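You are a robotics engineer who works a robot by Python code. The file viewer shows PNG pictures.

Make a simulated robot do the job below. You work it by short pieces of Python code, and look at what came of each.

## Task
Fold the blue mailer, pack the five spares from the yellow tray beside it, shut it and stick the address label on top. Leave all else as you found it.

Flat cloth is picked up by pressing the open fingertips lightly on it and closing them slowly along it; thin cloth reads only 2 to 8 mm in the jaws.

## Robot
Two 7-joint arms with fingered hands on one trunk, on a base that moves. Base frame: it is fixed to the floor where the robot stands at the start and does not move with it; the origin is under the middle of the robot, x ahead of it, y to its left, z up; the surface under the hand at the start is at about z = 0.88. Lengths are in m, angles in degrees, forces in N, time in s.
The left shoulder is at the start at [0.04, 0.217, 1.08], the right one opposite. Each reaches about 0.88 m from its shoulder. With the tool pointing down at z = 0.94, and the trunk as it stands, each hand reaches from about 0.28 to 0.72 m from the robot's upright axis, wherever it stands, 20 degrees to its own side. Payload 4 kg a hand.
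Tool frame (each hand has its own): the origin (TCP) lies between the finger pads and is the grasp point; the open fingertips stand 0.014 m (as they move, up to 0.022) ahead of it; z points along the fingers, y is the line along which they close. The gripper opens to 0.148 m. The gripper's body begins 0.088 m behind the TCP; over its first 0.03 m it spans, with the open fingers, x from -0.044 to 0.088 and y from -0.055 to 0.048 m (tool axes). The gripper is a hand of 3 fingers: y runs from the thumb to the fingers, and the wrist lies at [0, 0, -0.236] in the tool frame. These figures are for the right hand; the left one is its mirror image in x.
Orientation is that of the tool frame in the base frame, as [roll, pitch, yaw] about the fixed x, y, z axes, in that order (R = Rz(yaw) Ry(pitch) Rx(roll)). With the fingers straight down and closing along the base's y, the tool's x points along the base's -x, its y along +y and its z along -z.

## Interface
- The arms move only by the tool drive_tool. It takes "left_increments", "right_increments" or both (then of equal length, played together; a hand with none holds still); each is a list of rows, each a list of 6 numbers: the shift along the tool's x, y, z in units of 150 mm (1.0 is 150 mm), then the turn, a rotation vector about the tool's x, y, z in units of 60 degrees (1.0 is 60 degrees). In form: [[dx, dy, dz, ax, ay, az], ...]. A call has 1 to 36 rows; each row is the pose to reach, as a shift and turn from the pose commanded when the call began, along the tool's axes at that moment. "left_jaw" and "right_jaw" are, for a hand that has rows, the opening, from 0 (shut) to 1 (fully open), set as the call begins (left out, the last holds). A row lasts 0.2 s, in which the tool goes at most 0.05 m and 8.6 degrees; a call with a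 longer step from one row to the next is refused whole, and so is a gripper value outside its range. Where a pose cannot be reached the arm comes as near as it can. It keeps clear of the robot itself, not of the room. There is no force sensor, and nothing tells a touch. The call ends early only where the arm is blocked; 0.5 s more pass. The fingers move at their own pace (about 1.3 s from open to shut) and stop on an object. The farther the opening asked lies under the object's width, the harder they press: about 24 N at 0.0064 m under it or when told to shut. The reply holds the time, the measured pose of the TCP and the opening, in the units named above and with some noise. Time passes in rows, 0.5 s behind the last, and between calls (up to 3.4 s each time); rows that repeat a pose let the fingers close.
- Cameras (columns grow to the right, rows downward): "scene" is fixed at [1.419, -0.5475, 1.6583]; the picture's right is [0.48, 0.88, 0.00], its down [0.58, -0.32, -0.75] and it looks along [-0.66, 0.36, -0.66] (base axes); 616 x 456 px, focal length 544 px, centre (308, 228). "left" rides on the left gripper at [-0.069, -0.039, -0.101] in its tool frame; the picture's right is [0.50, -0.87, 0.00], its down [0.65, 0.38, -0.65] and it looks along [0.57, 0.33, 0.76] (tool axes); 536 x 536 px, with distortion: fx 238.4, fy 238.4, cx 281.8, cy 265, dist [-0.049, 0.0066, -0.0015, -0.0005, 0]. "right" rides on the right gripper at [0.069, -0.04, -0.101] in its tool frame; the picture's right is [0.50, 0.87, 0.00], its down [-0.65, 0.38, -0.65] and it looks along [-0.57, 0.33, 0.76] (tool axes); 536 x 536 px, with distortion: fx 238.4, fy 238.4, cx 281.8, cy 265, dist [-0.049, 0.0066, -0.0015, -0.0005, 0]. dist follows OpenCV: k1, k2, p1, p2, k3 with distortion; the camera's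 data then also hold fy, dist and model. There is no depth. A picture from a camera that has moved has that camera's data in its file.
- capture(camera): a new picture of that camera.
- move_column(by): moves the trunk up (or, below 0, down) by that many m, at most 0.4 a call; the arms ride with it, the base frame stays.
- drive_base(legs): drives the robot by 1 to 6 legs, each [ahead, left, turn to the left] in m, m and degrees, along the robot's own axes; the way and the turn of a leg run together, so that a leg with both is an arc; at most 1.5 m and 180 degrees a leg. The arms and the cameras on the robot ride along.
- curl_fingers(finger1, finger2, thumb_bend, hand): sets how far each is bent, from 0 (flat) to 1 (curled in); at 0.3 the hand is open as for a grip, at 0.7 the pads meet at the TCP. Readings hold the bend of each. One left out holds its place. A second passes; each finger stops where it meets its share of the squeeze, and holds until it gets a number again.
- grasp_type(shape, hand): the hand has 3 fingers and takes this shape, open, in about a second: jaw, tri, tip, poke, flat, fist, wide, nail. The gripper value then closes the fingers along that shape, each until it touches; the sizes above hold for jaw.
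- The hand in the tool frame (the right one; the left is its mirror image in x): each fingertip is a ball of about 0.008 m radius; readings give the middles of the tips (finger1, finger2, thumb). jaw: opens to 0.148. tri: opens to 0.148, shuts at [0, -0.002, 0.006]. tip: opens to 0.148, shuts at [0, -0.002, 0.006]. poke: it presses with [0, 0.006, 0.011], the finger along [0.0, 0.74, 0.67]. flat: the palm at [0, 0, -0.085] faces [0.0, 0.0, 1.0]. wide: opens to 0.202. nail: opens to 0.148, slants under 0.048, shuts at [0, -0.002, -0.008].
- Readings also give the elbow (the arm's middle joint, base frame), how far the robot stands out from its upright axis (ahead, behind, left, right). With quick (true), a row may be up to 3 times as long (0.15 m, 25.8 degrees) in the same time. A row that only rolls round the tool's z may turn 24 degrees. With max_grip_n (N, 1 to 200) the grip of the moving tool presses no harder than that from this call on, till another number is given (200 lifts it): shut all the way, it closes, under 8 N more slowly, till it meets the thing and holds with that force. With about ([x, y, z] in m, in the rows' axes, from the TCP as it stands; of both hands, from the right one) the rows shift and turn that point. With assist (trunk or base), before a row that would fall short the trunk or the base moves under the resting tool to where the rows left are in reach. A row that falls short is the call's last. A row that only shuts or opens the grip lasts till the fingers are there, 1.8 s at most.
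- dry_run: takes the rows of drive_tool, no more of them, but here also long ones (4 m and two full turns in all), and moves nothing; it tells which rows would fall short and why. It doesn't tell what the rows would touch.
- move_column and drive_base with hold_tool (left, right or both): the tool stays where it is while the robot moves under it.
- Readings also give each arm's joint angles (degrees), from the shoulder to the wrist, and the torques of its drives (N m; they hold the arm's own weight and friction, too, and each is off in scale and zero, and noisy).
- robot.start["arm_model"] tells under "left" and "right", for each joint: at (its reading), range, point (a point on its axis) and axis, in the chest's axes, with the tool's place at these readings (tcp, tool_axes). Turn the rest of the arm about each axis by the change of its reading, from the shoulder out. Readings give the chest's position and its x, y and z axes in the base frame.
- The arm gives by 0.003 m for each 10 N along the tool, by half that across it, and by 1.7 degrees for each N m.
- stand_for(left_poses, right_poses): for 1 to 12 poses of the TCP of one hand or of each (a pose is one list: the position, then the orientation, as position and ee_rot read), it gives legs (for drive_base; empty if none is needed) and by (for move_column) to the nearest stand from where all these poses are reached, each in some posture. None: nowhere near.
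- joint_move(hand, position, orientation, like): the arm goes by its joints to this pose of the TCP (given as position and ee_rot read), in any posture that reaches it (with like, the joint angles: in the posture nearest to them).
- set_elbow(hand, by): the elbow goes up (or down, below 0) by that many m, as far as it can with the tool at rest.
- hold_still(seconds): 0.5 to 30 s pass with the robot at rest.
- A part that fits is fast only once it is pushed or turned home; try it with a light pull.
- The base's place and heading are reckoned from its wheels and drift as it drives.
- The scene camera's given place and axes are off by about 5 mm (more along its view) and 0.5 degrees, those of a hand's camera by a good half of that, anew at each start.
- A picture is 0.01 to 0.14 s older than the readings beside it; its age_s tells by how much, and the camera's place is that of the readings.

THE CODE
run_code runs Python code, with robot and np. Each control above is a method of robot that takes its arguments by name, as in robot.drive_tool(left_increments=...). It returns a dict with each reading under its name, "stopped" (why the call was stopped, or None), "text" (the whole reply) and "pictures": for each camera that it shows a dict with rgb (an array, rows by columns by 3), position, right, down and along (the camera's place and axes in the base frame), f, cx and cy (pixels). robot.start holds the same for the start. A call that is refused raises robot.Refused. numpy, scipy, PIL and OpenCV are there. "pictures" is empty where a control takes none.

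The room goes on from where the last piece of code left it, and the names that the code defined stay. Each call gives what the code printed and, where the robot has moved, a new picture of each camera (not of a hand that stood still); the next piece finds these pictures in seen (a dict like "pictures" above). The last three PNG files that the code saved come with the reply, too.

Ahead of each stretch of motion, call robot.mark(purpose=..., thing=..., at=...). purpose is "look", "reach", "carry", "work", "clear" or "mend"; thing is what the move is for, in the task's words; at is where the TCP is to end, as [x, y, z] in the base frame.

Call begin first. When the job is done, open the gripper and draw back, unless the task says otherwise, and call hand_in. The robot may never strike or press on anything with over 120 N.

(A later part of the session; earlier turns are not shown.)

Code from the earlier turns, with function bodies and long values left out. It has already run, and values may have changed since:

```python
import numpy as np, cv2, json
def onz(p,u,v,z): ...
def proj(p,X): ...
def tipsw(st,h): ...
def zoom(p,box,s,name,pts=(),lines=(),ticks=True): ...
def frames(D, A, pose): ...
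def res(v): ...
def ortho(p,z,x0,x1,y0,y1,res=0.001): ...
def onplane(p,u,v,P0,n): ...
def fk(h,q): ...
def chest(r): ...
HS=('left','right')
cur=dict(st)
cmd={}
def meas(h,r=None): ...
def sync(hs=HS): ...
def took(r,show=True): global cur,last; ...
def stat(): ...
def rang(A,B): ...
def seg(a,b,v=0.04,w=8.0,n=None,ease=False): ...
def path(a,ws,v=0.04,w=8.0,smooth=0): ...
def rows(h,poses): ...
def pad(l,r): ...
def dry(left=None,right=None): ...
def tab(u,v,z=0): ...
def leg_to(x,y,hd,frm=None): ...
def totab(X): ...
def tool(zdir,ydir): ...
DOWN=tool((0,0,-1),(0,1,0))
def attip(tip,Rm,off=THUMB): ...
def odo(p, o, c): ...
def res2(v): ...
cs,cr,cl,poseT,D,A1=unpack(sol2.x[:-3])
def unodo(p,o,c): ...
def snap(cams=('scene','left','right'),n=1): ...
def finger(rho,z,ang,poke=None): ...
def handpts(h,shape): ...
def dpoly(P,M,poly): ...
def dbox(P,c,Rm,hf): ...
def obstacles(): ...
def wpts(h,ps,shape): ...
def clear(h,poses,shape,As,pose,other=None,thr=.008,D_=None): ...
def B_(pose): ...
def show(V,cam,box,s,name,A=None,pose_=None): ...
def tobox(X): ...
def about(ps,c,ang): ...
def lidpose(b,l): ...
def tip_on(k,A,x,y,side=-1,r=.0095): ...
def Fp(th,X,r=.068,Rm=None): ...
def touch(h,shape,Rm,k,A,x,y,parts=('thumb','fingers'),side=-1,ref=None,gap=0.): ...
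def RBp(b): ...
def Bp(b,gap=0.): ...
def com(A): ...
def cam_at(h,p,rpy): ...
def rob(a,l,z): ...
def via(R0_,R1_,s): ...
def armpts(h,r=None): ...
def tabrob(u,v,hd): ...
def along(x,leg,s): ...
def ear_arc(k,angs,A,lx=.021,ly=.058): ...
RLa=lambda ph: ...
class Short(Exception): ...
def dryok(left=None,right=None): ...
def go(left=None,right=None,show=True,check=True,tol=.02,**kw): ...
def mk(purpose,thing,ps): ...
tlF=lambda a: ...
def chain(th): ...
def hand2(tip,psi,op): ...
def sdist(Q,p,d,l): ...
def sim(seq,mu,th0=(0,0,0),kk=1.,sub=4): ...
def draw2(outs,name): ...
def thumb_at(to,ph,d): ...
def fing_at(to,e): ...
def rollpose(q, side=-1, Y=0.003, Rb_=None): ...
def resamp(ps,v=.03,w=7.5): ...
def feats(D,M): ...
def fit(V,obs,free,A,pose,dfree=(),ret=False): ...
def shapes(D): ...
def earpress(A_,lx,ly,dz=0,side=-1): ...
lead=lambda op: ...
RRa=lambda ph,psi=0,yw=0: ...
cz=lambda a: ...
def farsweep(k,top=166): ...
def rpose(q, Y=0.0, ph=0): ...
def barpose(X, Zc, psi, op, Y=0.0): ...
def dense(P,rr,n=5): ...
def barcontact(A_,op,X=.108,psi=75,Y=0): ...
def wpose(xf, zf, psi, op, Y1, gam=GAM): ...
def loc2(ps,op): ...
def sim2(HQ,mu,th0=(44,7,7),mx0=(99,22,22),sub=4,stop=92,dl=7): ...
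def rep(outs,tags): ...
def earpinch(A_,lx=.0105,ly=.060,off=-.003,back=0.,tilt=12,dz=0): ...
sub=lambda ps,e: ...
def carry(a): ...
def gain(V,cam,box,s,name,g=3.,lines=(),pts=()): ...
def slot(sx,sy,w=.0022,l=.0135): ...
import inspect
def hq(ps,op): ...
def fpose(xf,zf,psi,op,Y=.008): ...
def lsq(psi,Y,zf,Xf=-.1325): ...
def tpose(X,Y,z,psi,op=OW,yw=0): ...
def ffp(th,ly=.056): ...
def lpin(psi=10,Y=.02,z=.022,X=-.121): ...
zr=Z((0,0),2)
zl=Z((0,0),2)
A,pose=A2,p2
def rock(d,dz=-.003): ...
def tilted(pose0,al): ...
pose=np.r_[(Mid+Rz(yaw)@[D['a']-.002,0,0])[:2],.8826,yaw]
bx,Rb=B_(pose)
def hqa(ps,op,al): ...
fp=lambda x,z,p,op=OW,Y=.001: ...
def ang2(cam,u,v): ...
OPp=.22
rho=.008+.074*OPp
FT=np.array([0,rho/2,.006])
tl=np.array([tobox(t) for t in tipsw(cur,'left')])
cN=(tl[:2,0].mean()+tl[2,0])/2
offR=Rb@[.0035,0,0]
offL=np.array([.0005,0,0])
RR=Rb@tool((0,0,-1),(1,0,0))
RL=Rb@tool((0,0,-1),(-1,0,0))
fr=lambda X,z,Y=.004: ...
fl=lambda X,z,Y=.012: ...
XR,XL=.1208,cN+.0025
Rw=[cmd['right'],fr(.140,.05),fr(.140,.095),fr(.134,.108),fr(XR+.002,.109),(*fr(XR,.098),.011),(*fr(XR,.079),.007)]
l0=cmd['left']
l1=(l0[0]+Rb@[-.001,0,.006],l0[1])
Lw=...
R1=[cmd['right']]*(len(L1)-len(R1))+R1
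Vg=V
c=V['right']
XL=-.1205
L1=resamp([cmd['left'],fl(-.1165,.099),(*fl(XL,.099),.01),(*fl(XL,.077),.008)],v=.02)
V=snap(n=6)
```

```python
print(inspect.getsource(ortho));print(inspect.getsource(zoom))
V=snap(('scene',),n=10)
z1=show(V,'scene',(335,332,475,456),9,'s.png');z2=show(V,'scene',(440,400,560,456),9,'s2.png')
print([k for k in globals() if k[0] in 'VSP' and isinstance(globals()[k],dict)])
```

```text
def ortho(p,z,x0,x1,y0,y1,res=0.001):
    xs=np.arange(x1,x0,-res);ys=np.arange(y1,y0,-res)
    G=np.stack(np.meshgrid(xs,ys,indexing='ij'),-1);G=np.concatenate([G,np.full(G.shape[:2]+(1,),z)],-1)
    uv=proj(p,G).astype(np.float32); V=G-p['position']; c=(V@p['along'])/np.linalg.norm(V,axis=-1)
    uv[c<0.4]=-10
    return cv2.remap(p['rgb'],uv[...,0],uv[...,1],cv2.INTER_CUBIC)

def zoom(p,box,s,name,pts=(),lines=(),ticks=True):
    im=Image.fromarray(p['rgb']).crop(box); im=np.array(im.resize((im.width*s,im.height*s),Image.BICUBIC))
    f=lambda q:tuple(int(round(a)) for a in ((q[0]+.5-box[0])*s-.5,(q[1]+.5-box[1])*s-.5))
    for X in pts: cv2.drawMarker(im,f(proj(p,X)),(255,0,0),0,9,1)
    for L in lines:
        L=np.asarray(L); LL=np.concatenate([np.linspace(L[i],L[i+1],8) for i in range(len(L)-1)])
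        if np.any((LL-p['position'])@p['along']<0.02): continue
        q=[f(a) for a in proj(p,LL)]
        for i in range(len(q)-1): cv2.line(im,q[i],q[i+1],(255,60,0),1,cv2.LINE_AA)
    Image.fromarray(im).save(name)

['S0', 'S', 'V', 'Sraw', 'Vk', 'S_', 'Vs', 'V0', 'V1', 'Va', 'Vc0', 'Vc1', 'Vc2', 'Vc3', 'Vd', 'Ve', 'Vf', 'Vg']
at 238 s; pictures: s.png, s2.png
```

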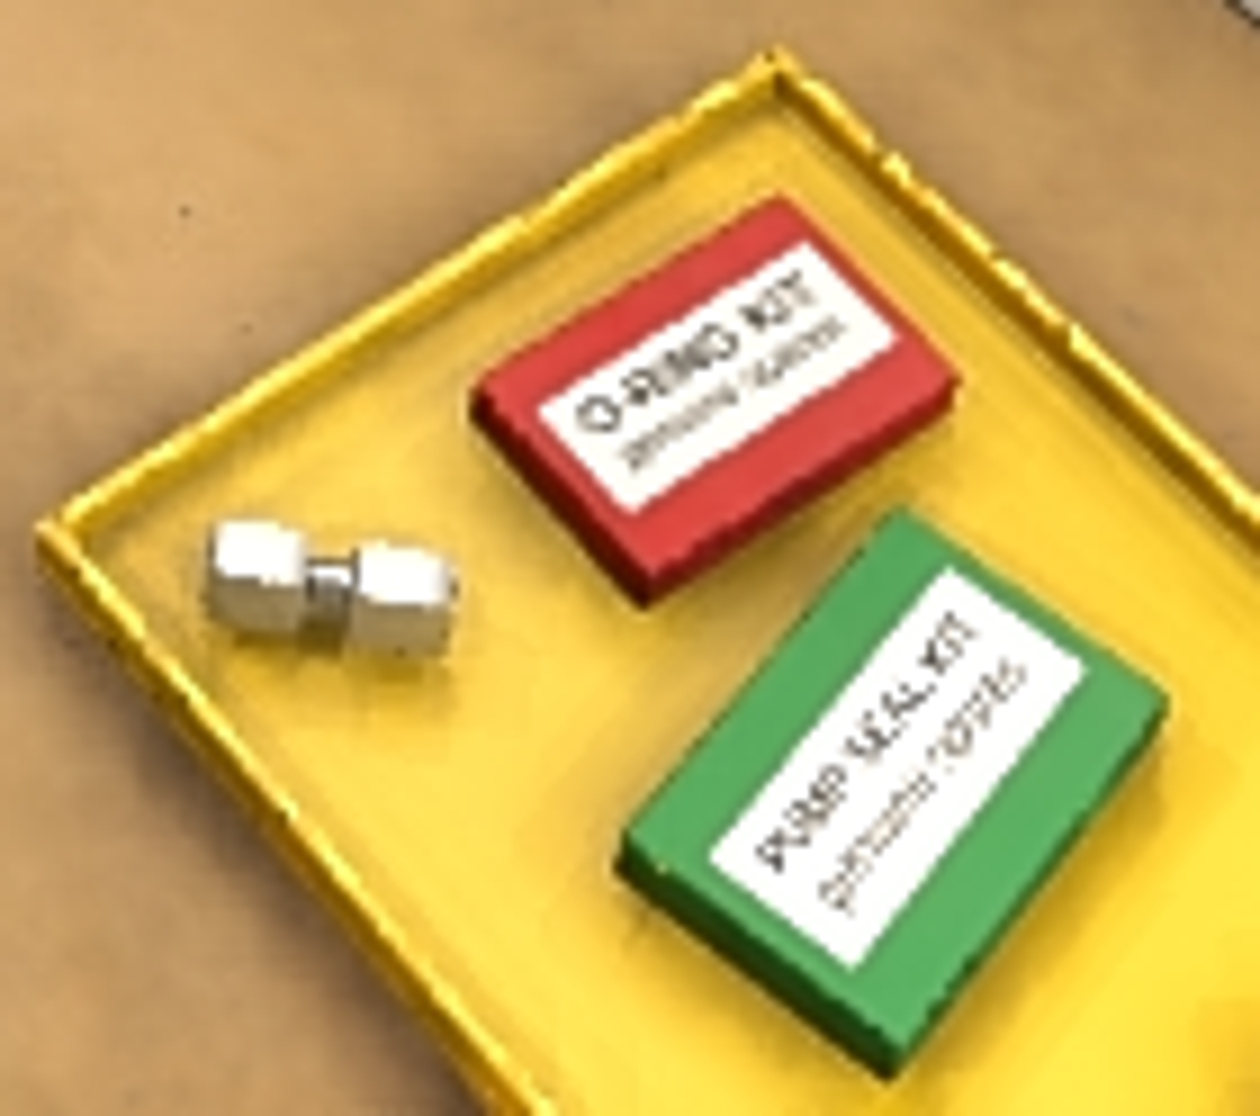

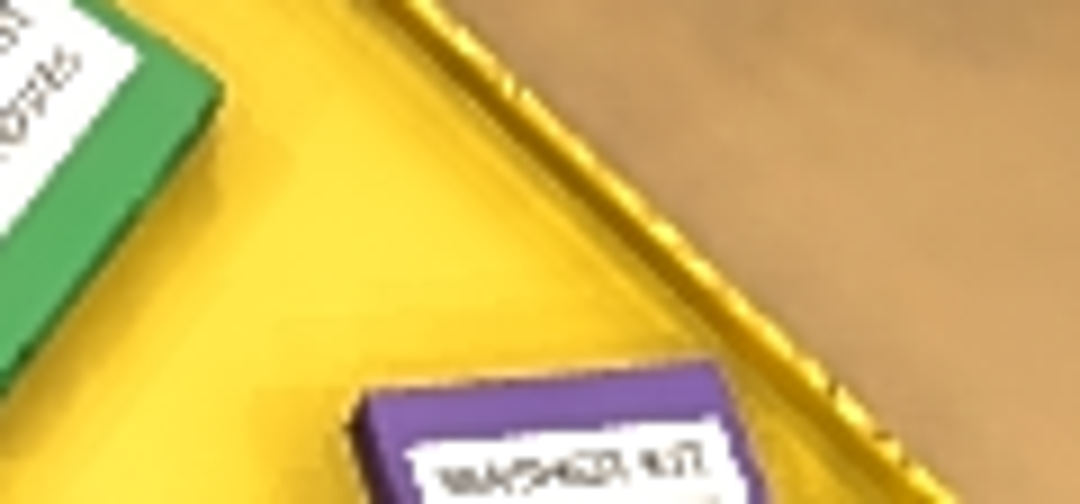

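```python
S_c=V['scene'];ZF=.883
def height(c,top,bot,zb=ZF):
    P=onz(c,*bot,zb);hs=np.linspace(0,.04,81);e=[np.linalg.norm(proj(c,P+[0,0,h])-np.array(top)) for h in hs];return hs[np.argmin(e)],min(e)
print('red h',height(S_c,z1(650,573),z1(645,610)),'green h',height(S_c,z1(895,1045),z1(888,1083)),height(S_c,z1(622,832),z1(612,868)),'purple',height(S_c,z2(365,392),z2(345,428)))
def rect(c,ps,z):
    P=np.array([onz(c,*p,z) for p in ps]);e=[P[(i+1)%4]-P[i] for i in range(4)];u=(e[0]-e[2])/2;v=(e[1]-e[3])/2
    print(P.mean(0).round(4),'L',np.linalg.norm(u).round(4),'W',np.linalg.norm(v).round(4),'ang',np.degrees(np.arctan2(u[1],u[0])).round(1),np.degrees(np.arctan2(v[1],v[0])).round(1));return P
Pr=rect(S_c,[z1(474,385),z1(782,192),z1(960,378),z1(650,573)],.897)
Pg=rect(S_c,[z1(622,832),z1(900,503),z1(1170,697),z1(895,1045)],.897)
a,b=onz(S_c,*z1(205,572),.891),onz(S_c,*z1(457,605),.891);print('fit1',(a+b)/2,np.linalg.norm(a-b),np.degrees(np.arctan2(*(b-a)[1::-1])),np.linalg.norm(onz(S_c,*z1(260,518),.891)-onz(S_c,*z1(250,632),.891)))
a,b=onz(S_c,*z2(365,392),.897),onz(S_c,*z2(716,358),.897);print('purple edge',a,b,np.linalg.norm(a-b),np.degrees(np.arctan2(*(b-a)[1::-1])))
print('tray',[(onz(S_c,*p,.892).round(4),totab(onz(S_c,*p,.892)).round(3)) for p in(z1(778,48),z1(36,530))])
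gain(Vg,'right',(450,320,536,410),10,'r.png',g=1.2)
for k in('S0','S','Sraw','Vk','Vs','V0'): print(k,list(globals()[k].keys())[:6])
```

```text
red h (np.float64(0.012), np.float64(0.41471888035337684)) green h (np.float64(0.0125), np.float64(0.6398220837296734)) (np.float64(0.0125), np.float64(0.14396719481676895)) purple (np.float64(0.013000000000000001), np.float64(0.357363897138574))
[ 1.0757 -0.167   0.897 ] L 0.0732 W 0.0465 ang 94.5 5.3
[ 1.1501 -0.1856  0.897 ] L 0.0838 W 0.0536 ang 108.3 18.1
fit1 [ 1.0746 -0.2486  0.891 ] 0.04371027768398981 52.98709764463926 0.0224054439331013
purple edge [ 1.2153 -0.154   0.897 ] [ 1.2382 -0.0999  0.897 ] 0.058706855367069516 66.94322515737797
tray [(array([ 1.0202, -0.1097,  0.892 ]), array([0.582, 0.253, 0.892])), (array([ 1.0408, -0.288 ,  0.892 ]), array([0.581, 0.074, 0.892]))]
S0 ['position', 'right', 'down', 'along', 'f', 'cx']
S ['position', 'right', 'down', 'along', 'f', 'cx']
Sraw ['position', 'right', 'down', 'along', 'f', 'cx']
Vk ['scene']
Vs ['position', 'right', 'down', 'along', 'f', 'cx']
V0 ['scene', 'left', 'right']
at 238 s; pictures: r.png
```

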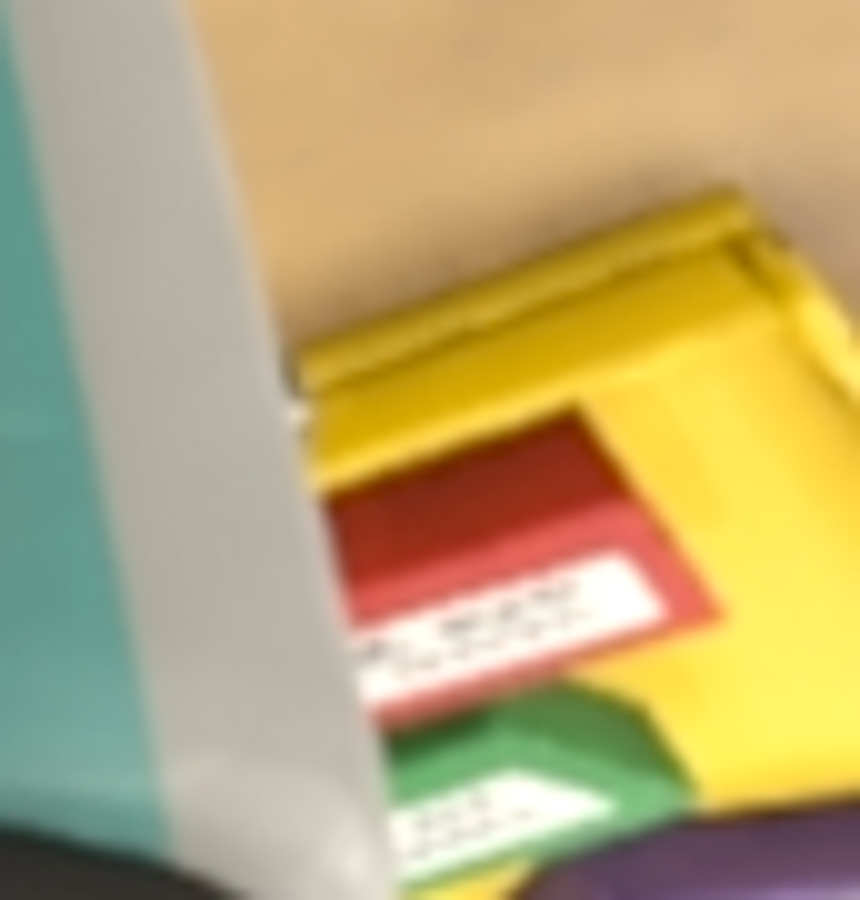

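```python
def shoulder(h):
    ax=np.array(cur['chest axes']);return np.array(cur['chest position'])+ax.T@np.array([.0352,.2158*(1 if h=='left' else -1),.0011])
def wrist(ps): return ps[0]-.236*ps[1][:,2]
for h in HS:
    S_h,E,W=shoulder(h),np.array(cur[h+'_elbow']),wrist(meas(h));print(h,S_h,np.linalg.norm(E-S_h),np.linalg.norm(W-E))
UA,FA=np.linalg.norm(E-S_h),np.linalg.norm(W-E)
def elbow(h,ps,sw,dz=0):
    S_h=shoulder(h)+[0,0,dz];W=wrist(ps);d=np.linalg.norm(W-S_h);u=(W-S_h)/d;a=(UA**2-FA**2+d*d)/(2*d);r=np.sqrt(max(UA**2-a*a,0))
    o=np.cross(u,[0,0,1])*(1 if h=='right' else -1);o/=np.linalg.norm(o);up=np.cross(o,u)*(1 if h=='right' else -1)
    return S_h+a*u+r*(np.cos(np.radians(sw))*o+np.sin(np.radians(sw))*up)
def swivel(h):
    ps=meas(h);sw=np.arange(-90,120);return sw[np.argmin([np.linalg.norm(elbow(h,ps,s)-cur[h+'_elbow']) for s in sw])]
print(swivel('left'),swivel('right'))
def armclear(h,ps,sw,A,pose,dz=0):
    E=elbow(h,ps,sw,dz);P=np.linspace(wrist(ps),E,15);M=frames(D,A,pose);S_=shapes(D)
    return {k:round(float(dpoly(P,M[k],S_[k]).min()),3) for k in('T','L','dN','dF')}
for yw in(19,0,-12,-20):
    pz=np.r_[pose[:3],yw];b_,R_=B_(pz)
    print(yw,[min(armclear('right',(b_(X,Y,.016),DOWN),sw,A,pz).values()) for X,Y in((-.046,0),(.046,-.02),(.046,.02)) for sw in(20,35,50)],min(armclear('left',(b_(-.108,.012,.098),DOWN),35,A,pz).values()))
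```

```text
left [ 0.4536 -0.7108  1.0854] 0.3703774877948277 0.2778254523844654
right [ 0.8802 -0.6458  1.0859] 0.37033701267729063 0.28297595128226893
26 33
19 [0.01, 0.008, 0.016, 0.023, 0.017, 0.008, 0.046, 0.036, 0.028] 0.096
0 [0.057, 0.046, 0.038, 0.053, 0.047, 0.039, 0.081, 0.074, 0.065] 0.082
-12 [0.08, 0.073, 0.059, 0.06, 0.06, 0.055, 0.099, 0.094, 0.085] 0.069
-20 [0.08, 0.08, 0.074, 0.06, 0.06, 0.06, 0.1, 0.1, 0.096] 0.058
at 238 s; pictures: none, as the robot has not moved
```

```python
c0=pose[:3].copy()
up=lambda ps,d:(ps[0]+[0,0,d],ps[1])
l0=up(cmd['left'],.007);r0=up(cmd['right'],.006);l0=(l0[0]+Rb@[.001,0,0],l0[1])
angs=[0,-2,-7,-13,-19,-25,-30,-32]
L1=[about(l0,c0,a) for a in angs];R1=[about(r0,c0,a) for a in angs]
mk('carry','blue mailer: turn it so the lid is out of the way for packing',R1[-1])
go(left=L1,right=R1)
pose=np.r_[pose[:3],pose[3]-32];bx,Rb=B_(pose)
for h in HS: print(h,np.array([tobox(t) for t in tipsw(cur,h)]).round(4))
V=snap(n=3)
show(V,'right',(0,0,536,536),2,'r.png',A,pose);show(V,'left',(0,0,536,536),2,'l.png',A,pose);zs=show(V,'scene',(130,80,410,360),4,'s.png',A,pose)
```

```text
left [ 0.538  -0.2136  0.9747] [-179.9, -0.4, -103.1] err mm [ 0.5 -0.5  2.1] deg [0.1 0.4 0.3] gap 0.0313 bend [0.62, 0.62, 0.62] 
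   q [119.2, 16.1, -112.6, 86.8, -89.4, 95.2, -78.1] tau [17.63, 2.58, 4.08, -4.84, -1.08, -0.24, -0.11] elb [0.3309, -0.4004, 1.249]
right [ 0.7467 -0.269   0.979 ] [179.8, 0.0, 77.3] err mm [-2.7  0.2  5.4] deg [-0.2  0.  -0.1] gap 0.0312 bend [0.61, 0.64, 0.62] 
   q [132.8, 29.0, -123.2, 112.8, -81.9, 82.9, -25.5] tau [9.45, -1.71, 3.62, 0.34, 0.68, 0.7, 0.11] elb [0.9946, -0.3652, 1.2976]
t 240.3 chest [0.673, -0.7066, 1.0832]
left [[-0.1189  0.0303  0.0862]
 [-0.1162 -0.0089  0.0867]
 [-0.0826  0.0114  0.0856]]
right [[ 0.1227  0.025   0.0895]
 [ 0.119  -0.0144  0.0927]
 [ 0.085   0.0038  0.0902]]
at 240 s; pictures: scene, right, left, r.png, l.png, s.png
```

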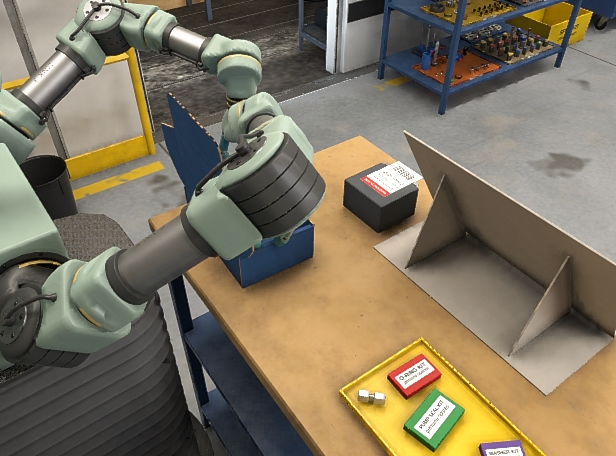

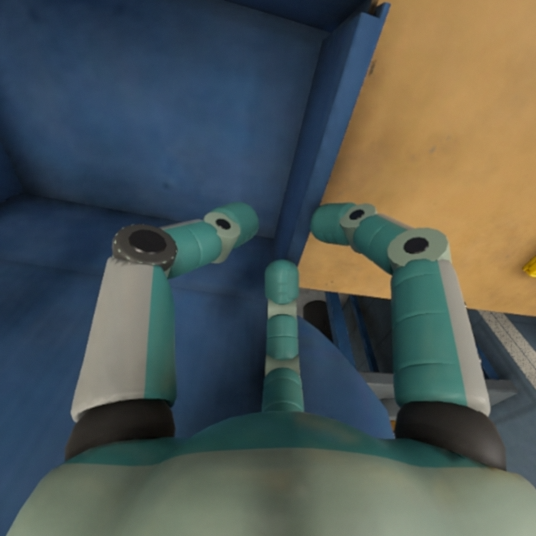

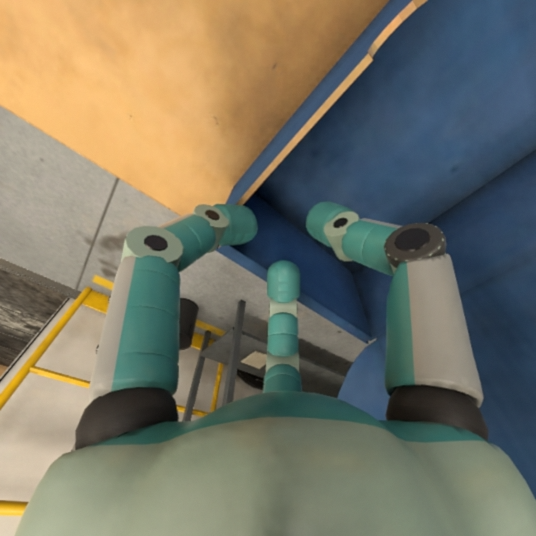

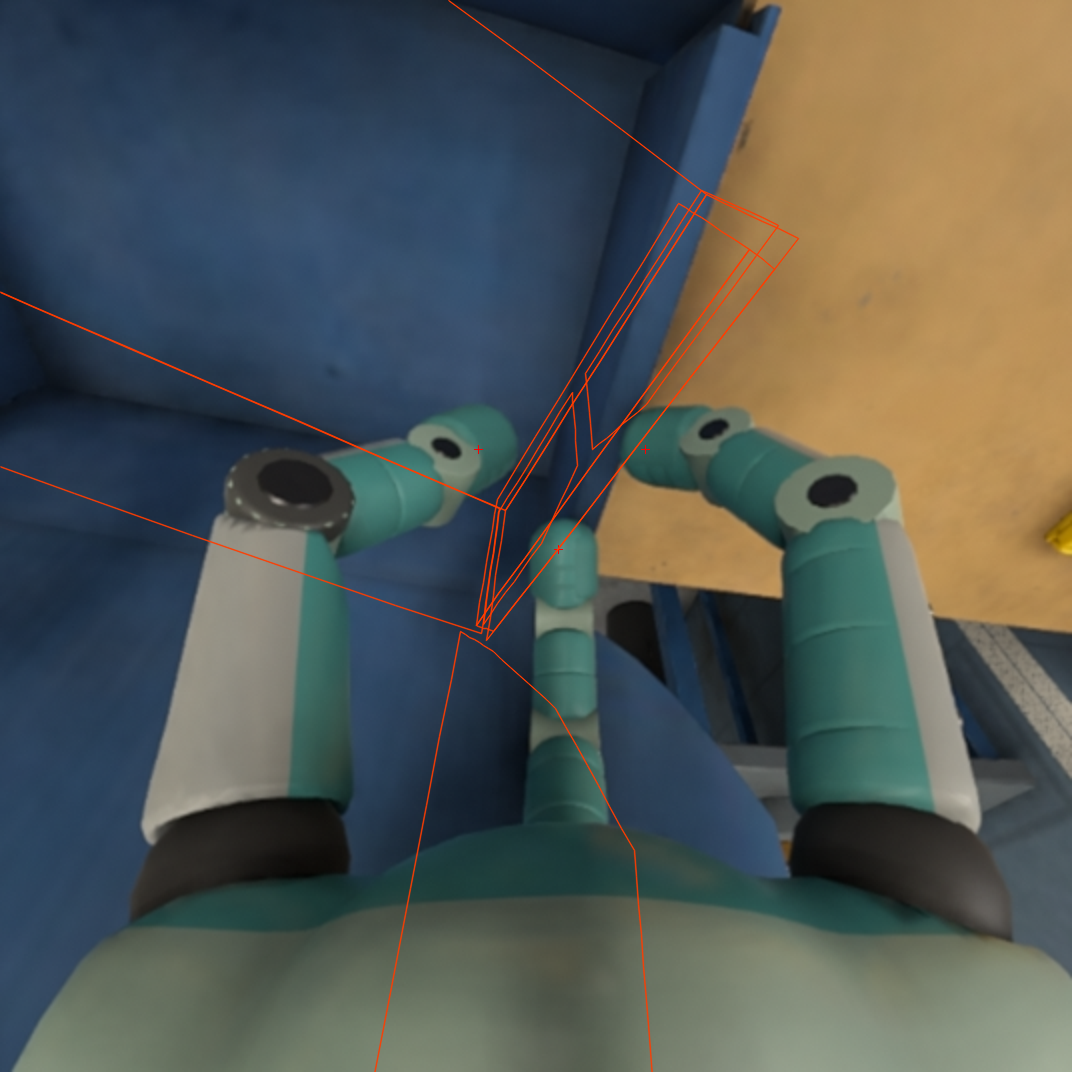

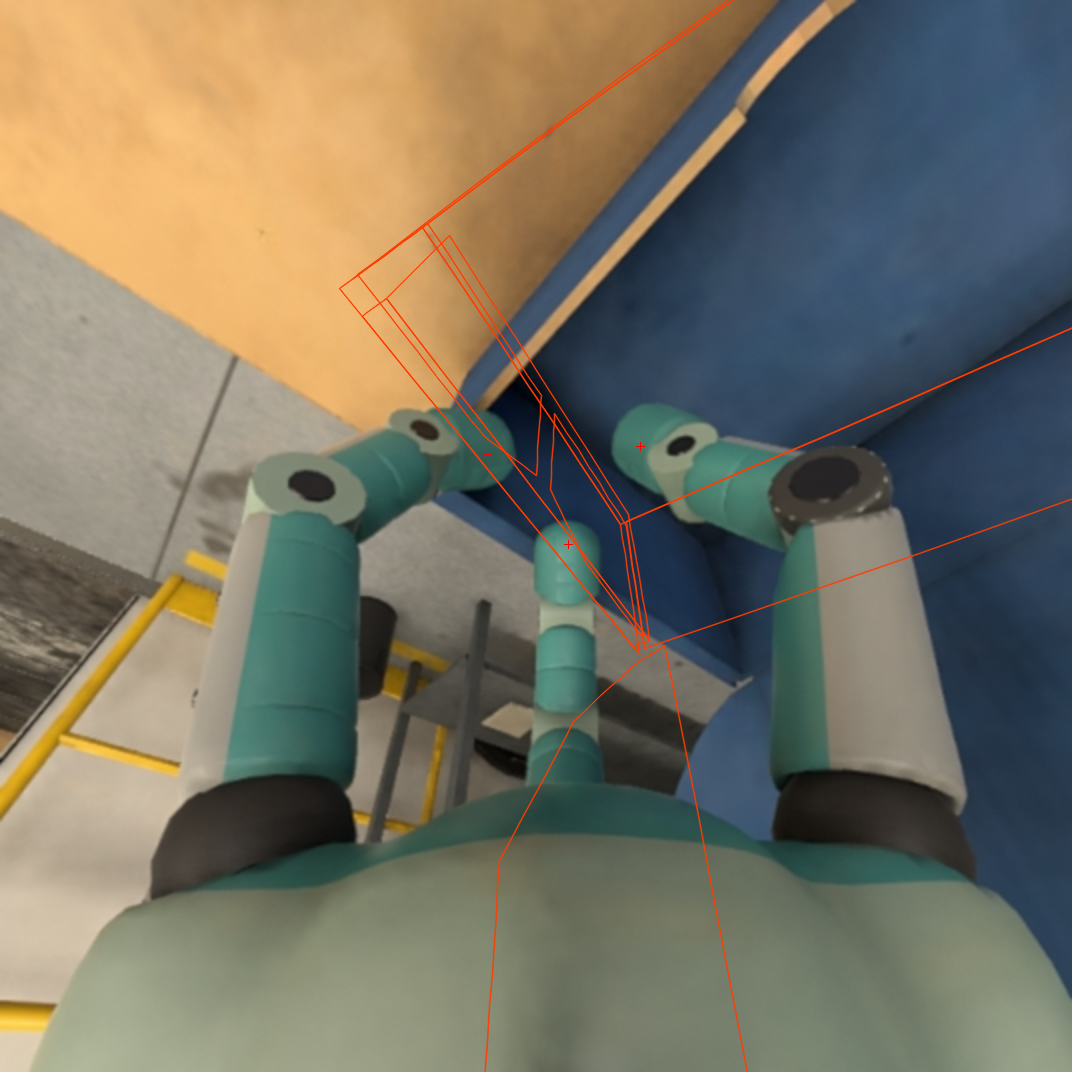

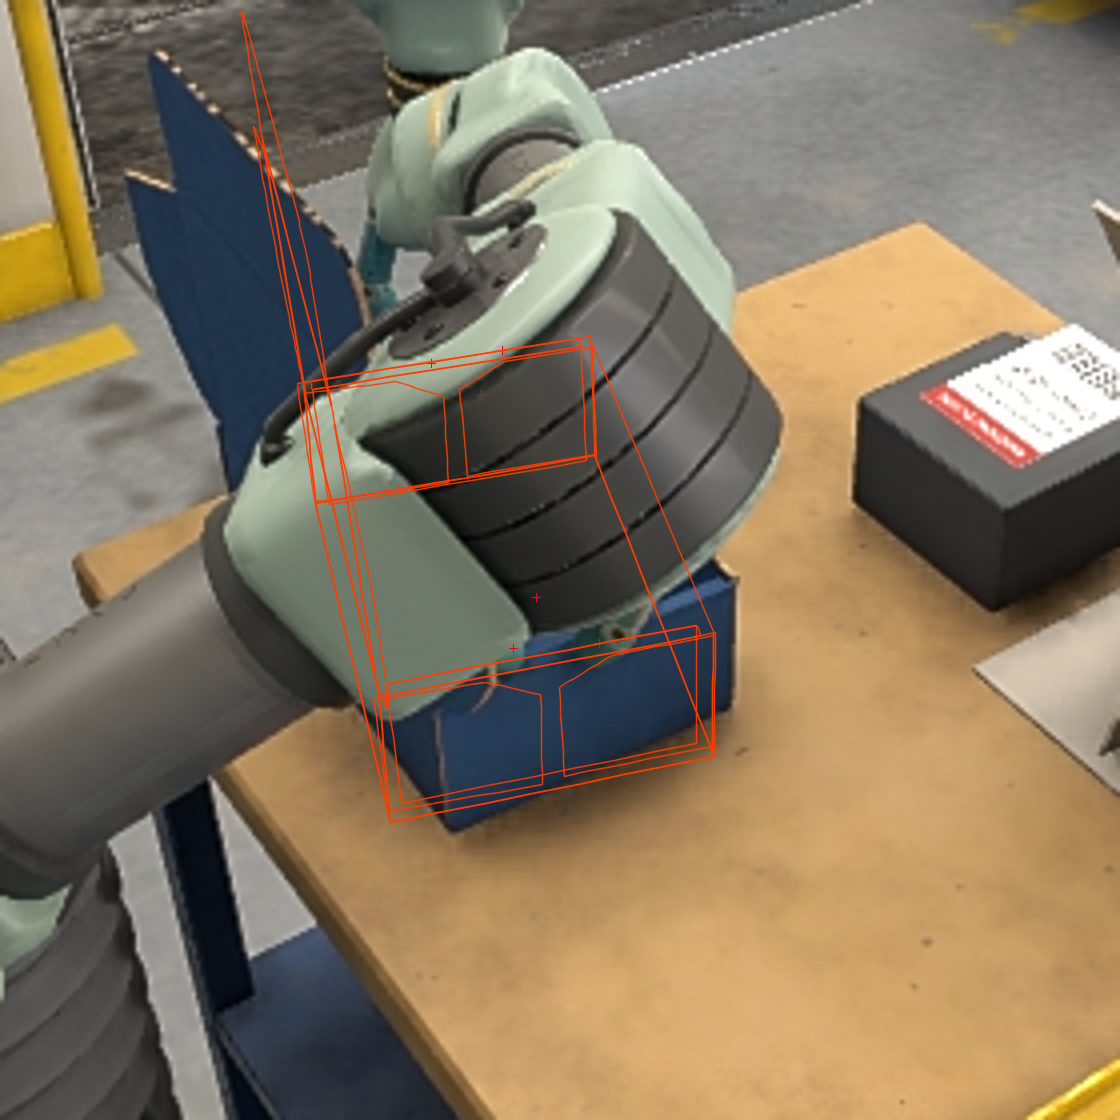

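```python
obs={'scene':{'base1o':zs(453,832),'base2o':zs(733,710),'oF3o':zs(733,585),'dN4m':zs(127,175),'B2o':zs(219,428)},
 'right':{'oF3m':zr(775,8),'iF3o':zr(645,75) if 0 else zr(648,78)},'left':{'B2':zl(745,683)}}
Ft=feats(D,frames(D,A,pose));print({k:tobox(Ft[k]).round(3) for k in('oF2','oF3','iF2o','iF3o','oN2','oN3')})
A4,p4=fit(V,obs,['x','y','yaw','L'],A,pose+[0,-.01,0,16])
show(V,'right',(0,0,536,536),2,'r.png',A4,p4);show(V,'left',(0,0,536,536),2,'l.png',A4,p4);zs=show(V,'scene',(130,80,410,360),4,'s.png',A4,p4)
```

```text
{'oF2': array([ 0.123, -0.08 ,  0.083]), 'oF3': array([0.123, 0.08 , 0.083]), 'iF2o': array([ 0.113, -0.073,  0.004]), 'iF3o': array([0.113, 0.073, 0.004]), 'oN2': array([-0.123,  0.08 ,  0.083]), 'oN3': array([-0.123, -0.08 ,  0.083])}
fit {'x': (0.6356, 0.0009), 'y': (-0.2596, 0.0008), 'yaw': (4.7, 0.4), 'L': (-3.6, 1.2)} rms 1.48 table [0.182  0.1506 0.8826]
at 240 s; pictures: r.png, l.png, s.png
```

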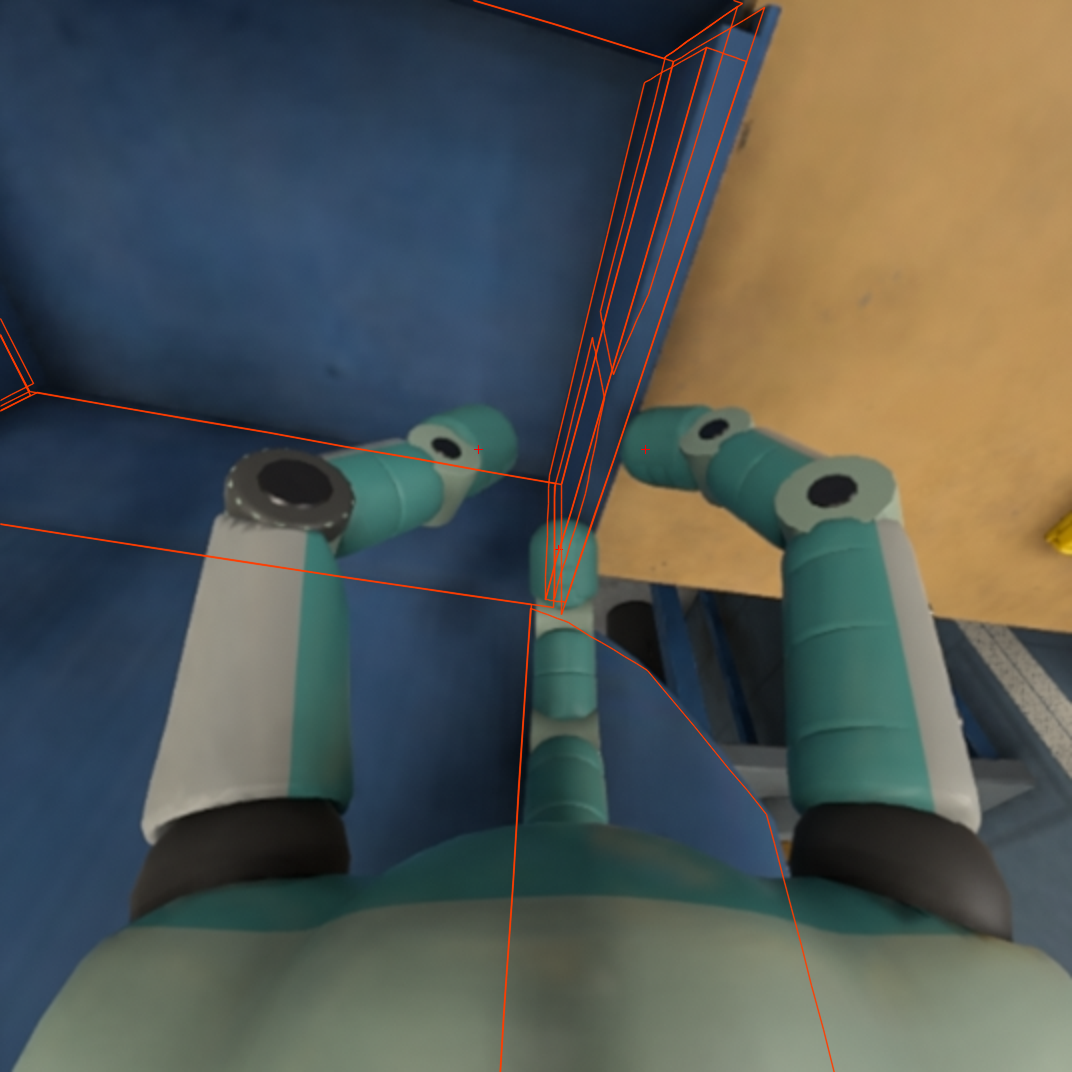

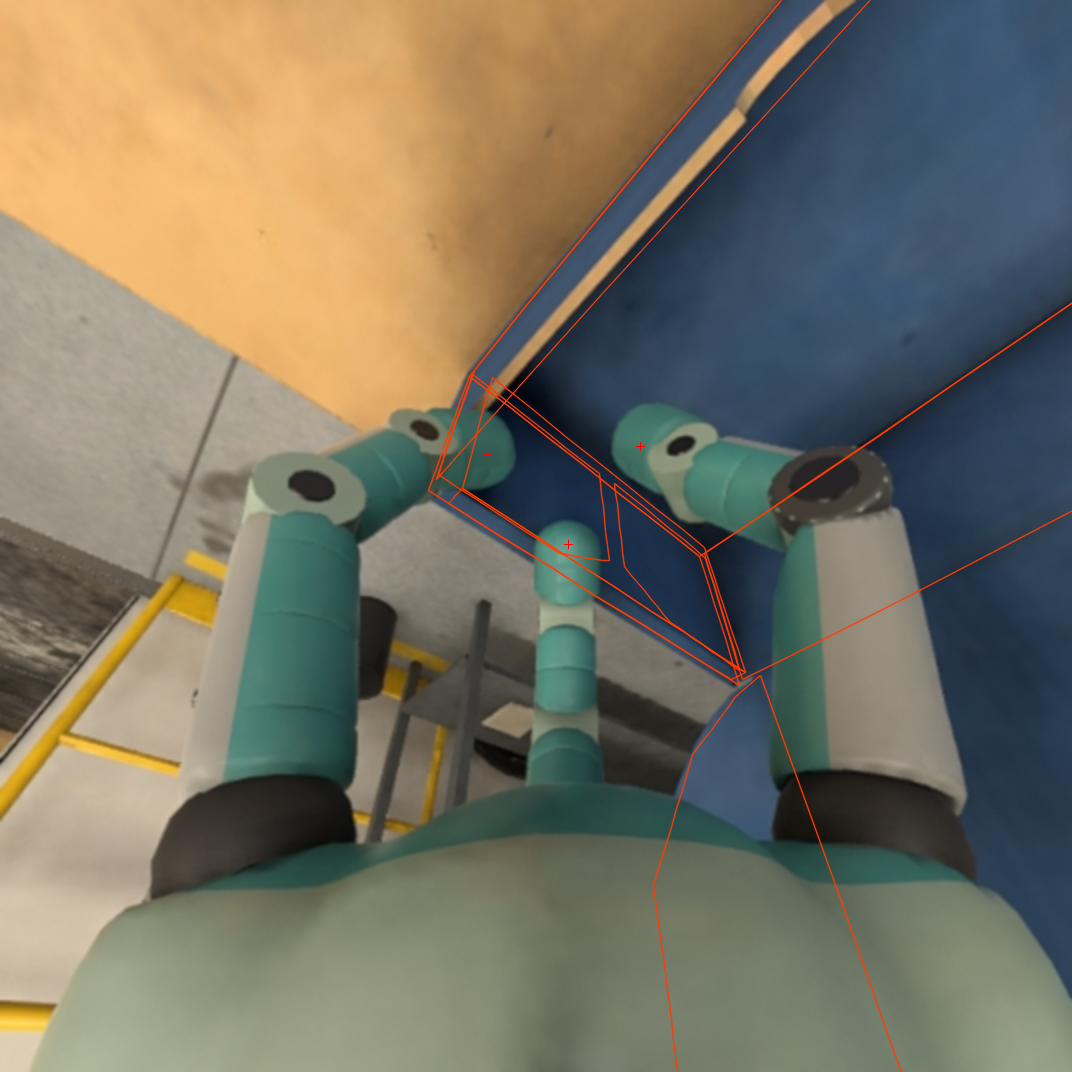

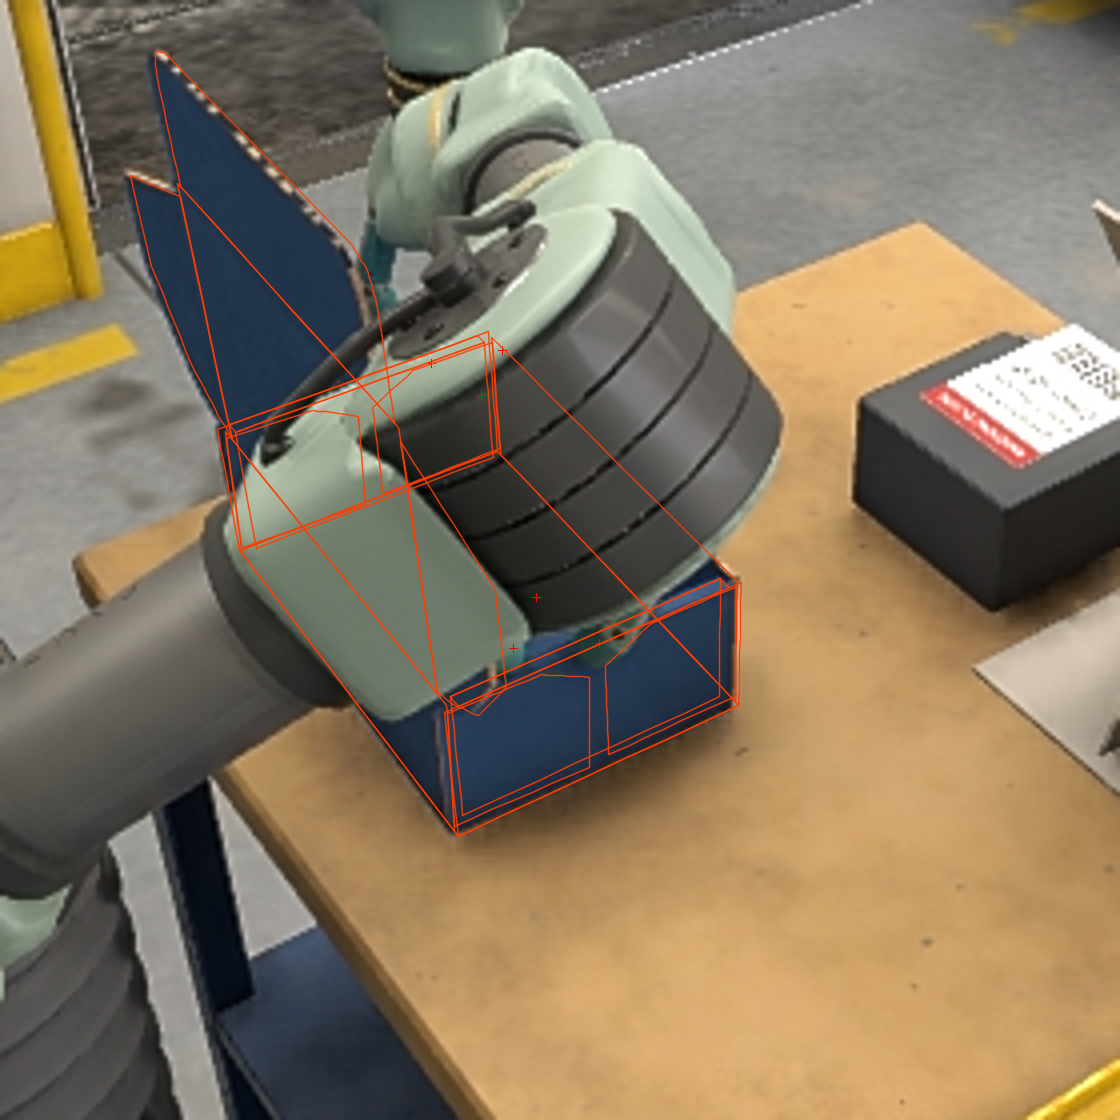

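```python
A,pose=A4,p4;bx,Rb=B_(pose)
for h in HS: print(h,np.array([tobox(t) for t in tipsw(cur,h)]).round(4))
RR=Rb@tool((0,0,-1),(1,0,0));RL=Rb@tool((0,0,-1),(-1,0,0));offR=Rb@[.003,0,0]
gr=lambda z,X=.1235,Y=.008:(bx(X,Y,z)+offR,RR);gl=lambda z,X=-.1235,Y=.015:(bx(X,Y,z),RL)
r0=meas('right');l0=meas('left')
Rw=[cmd['right'],(r0[0]+offR+[0,0,.008]+Rb@[0,.006,0],via(r0[1],RR,.2),.014),gr(.104,Y=.004),gr(.092),gr(.066)]
Lw=[cmd['left'],(l0[0]+[0,0,.012],via(l0[1],RL,.2),.014),gl(.105,Y=.02),gl(.092),gl(.066)]
R1=resamp(Rw,v=.025);L1=resamp(Lw,v=.025);print(len(R1),len(L1))
clear('right',R1,.32,A,pose,thr=.002);clear('left',L1,.32,A,pose,thr=.002)
mk('mend','blue mailer: pinch both end walls to finish the turn',R1[-1])
go(left=L1,right=R1,left_jaw=.32,right_jaw=.32,show=False)
for h in HS: print(h,np.array([tobox(t) for t in tipsw(cur,h)]).round(4))
go(left=[cmd['left']],right=[cmd['right']],left_jaw=0,right_jaw=0,max_grip_n=14,show=False)
for h in HS: print(h,np.array([tobox(t) for t in tipsw(cur,h)]).round(4),cur[h+'_finger_gap'])
```

```text
left [[-0.0998  0.0756  0.0862]
 [-0.109   0.0375  0.0867]
 [-0.0709  0.0466  0.0856]]
right [[ 0.129  -0.0021  0.0895]
 [ 0.1136 -0.0386  0.0927]
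 [ 0.0867 -0.011   0.0902]]
5 5
   right ('fingers', 'sF') min 1.0 mm at 0 rows 0 - 0
   right ('fingers', 'dF') min 0.1 mm at 0 rows 0 - 0
   left ('fingers', 'sN') min 1.5 mm at 0 rows 0 - 0
left [[-0.1382  0.0458  0.0593]
 [-0.1395 -0.0105  0.059 ]
 [-0.0913  0.0182  0.0589]]
right [[ 0.1391  0.0347  0.0595]
 [ 0.1387 -0.0204  0.06  ]
 [ 0.0902  0.0084  0.0601]]
left [[-0.1332  0.0332  0.0597]
 [-0.1327  0.0075  0.0592]
 [-0.1077  0.0169  0.0592]] 0.0132
right [[ 0.13    0.0111  0.0609]
 [ 0.131  -0.0019  0.0638]
 [ 0.109   0.0074  0.0605]] 0.0125
at 245 s; pictures: scene, right, left
```

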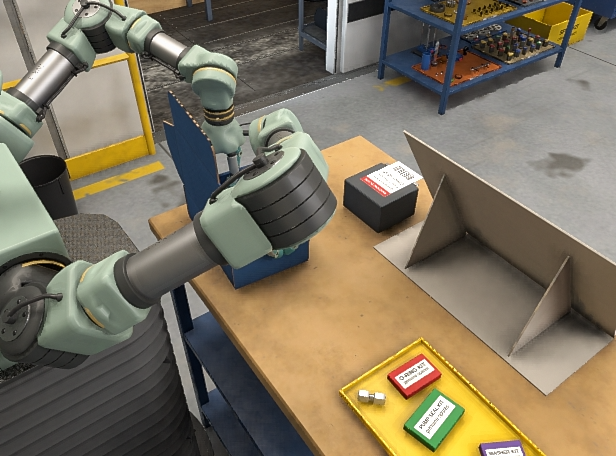

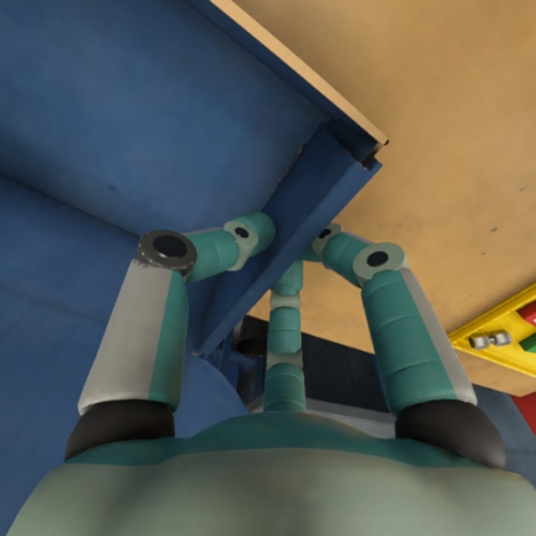

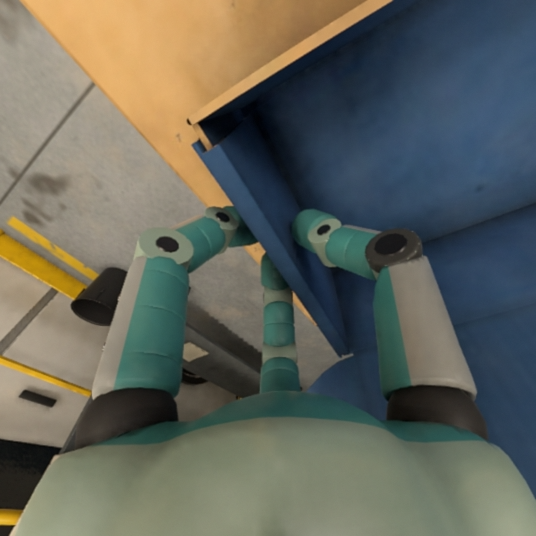

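```python
V=snap(n=3)
show(V,'right',(0,0,536,536),2,'r.png',A,pose);show(V,'left',(0,0,536,536),2,'l.png',A,pose);zs=show(V,'scene',(130,80,410,360),4,'s.png',A,pose)
```

```text
at 245 s; pictures: r.png, l.png, s.png
```

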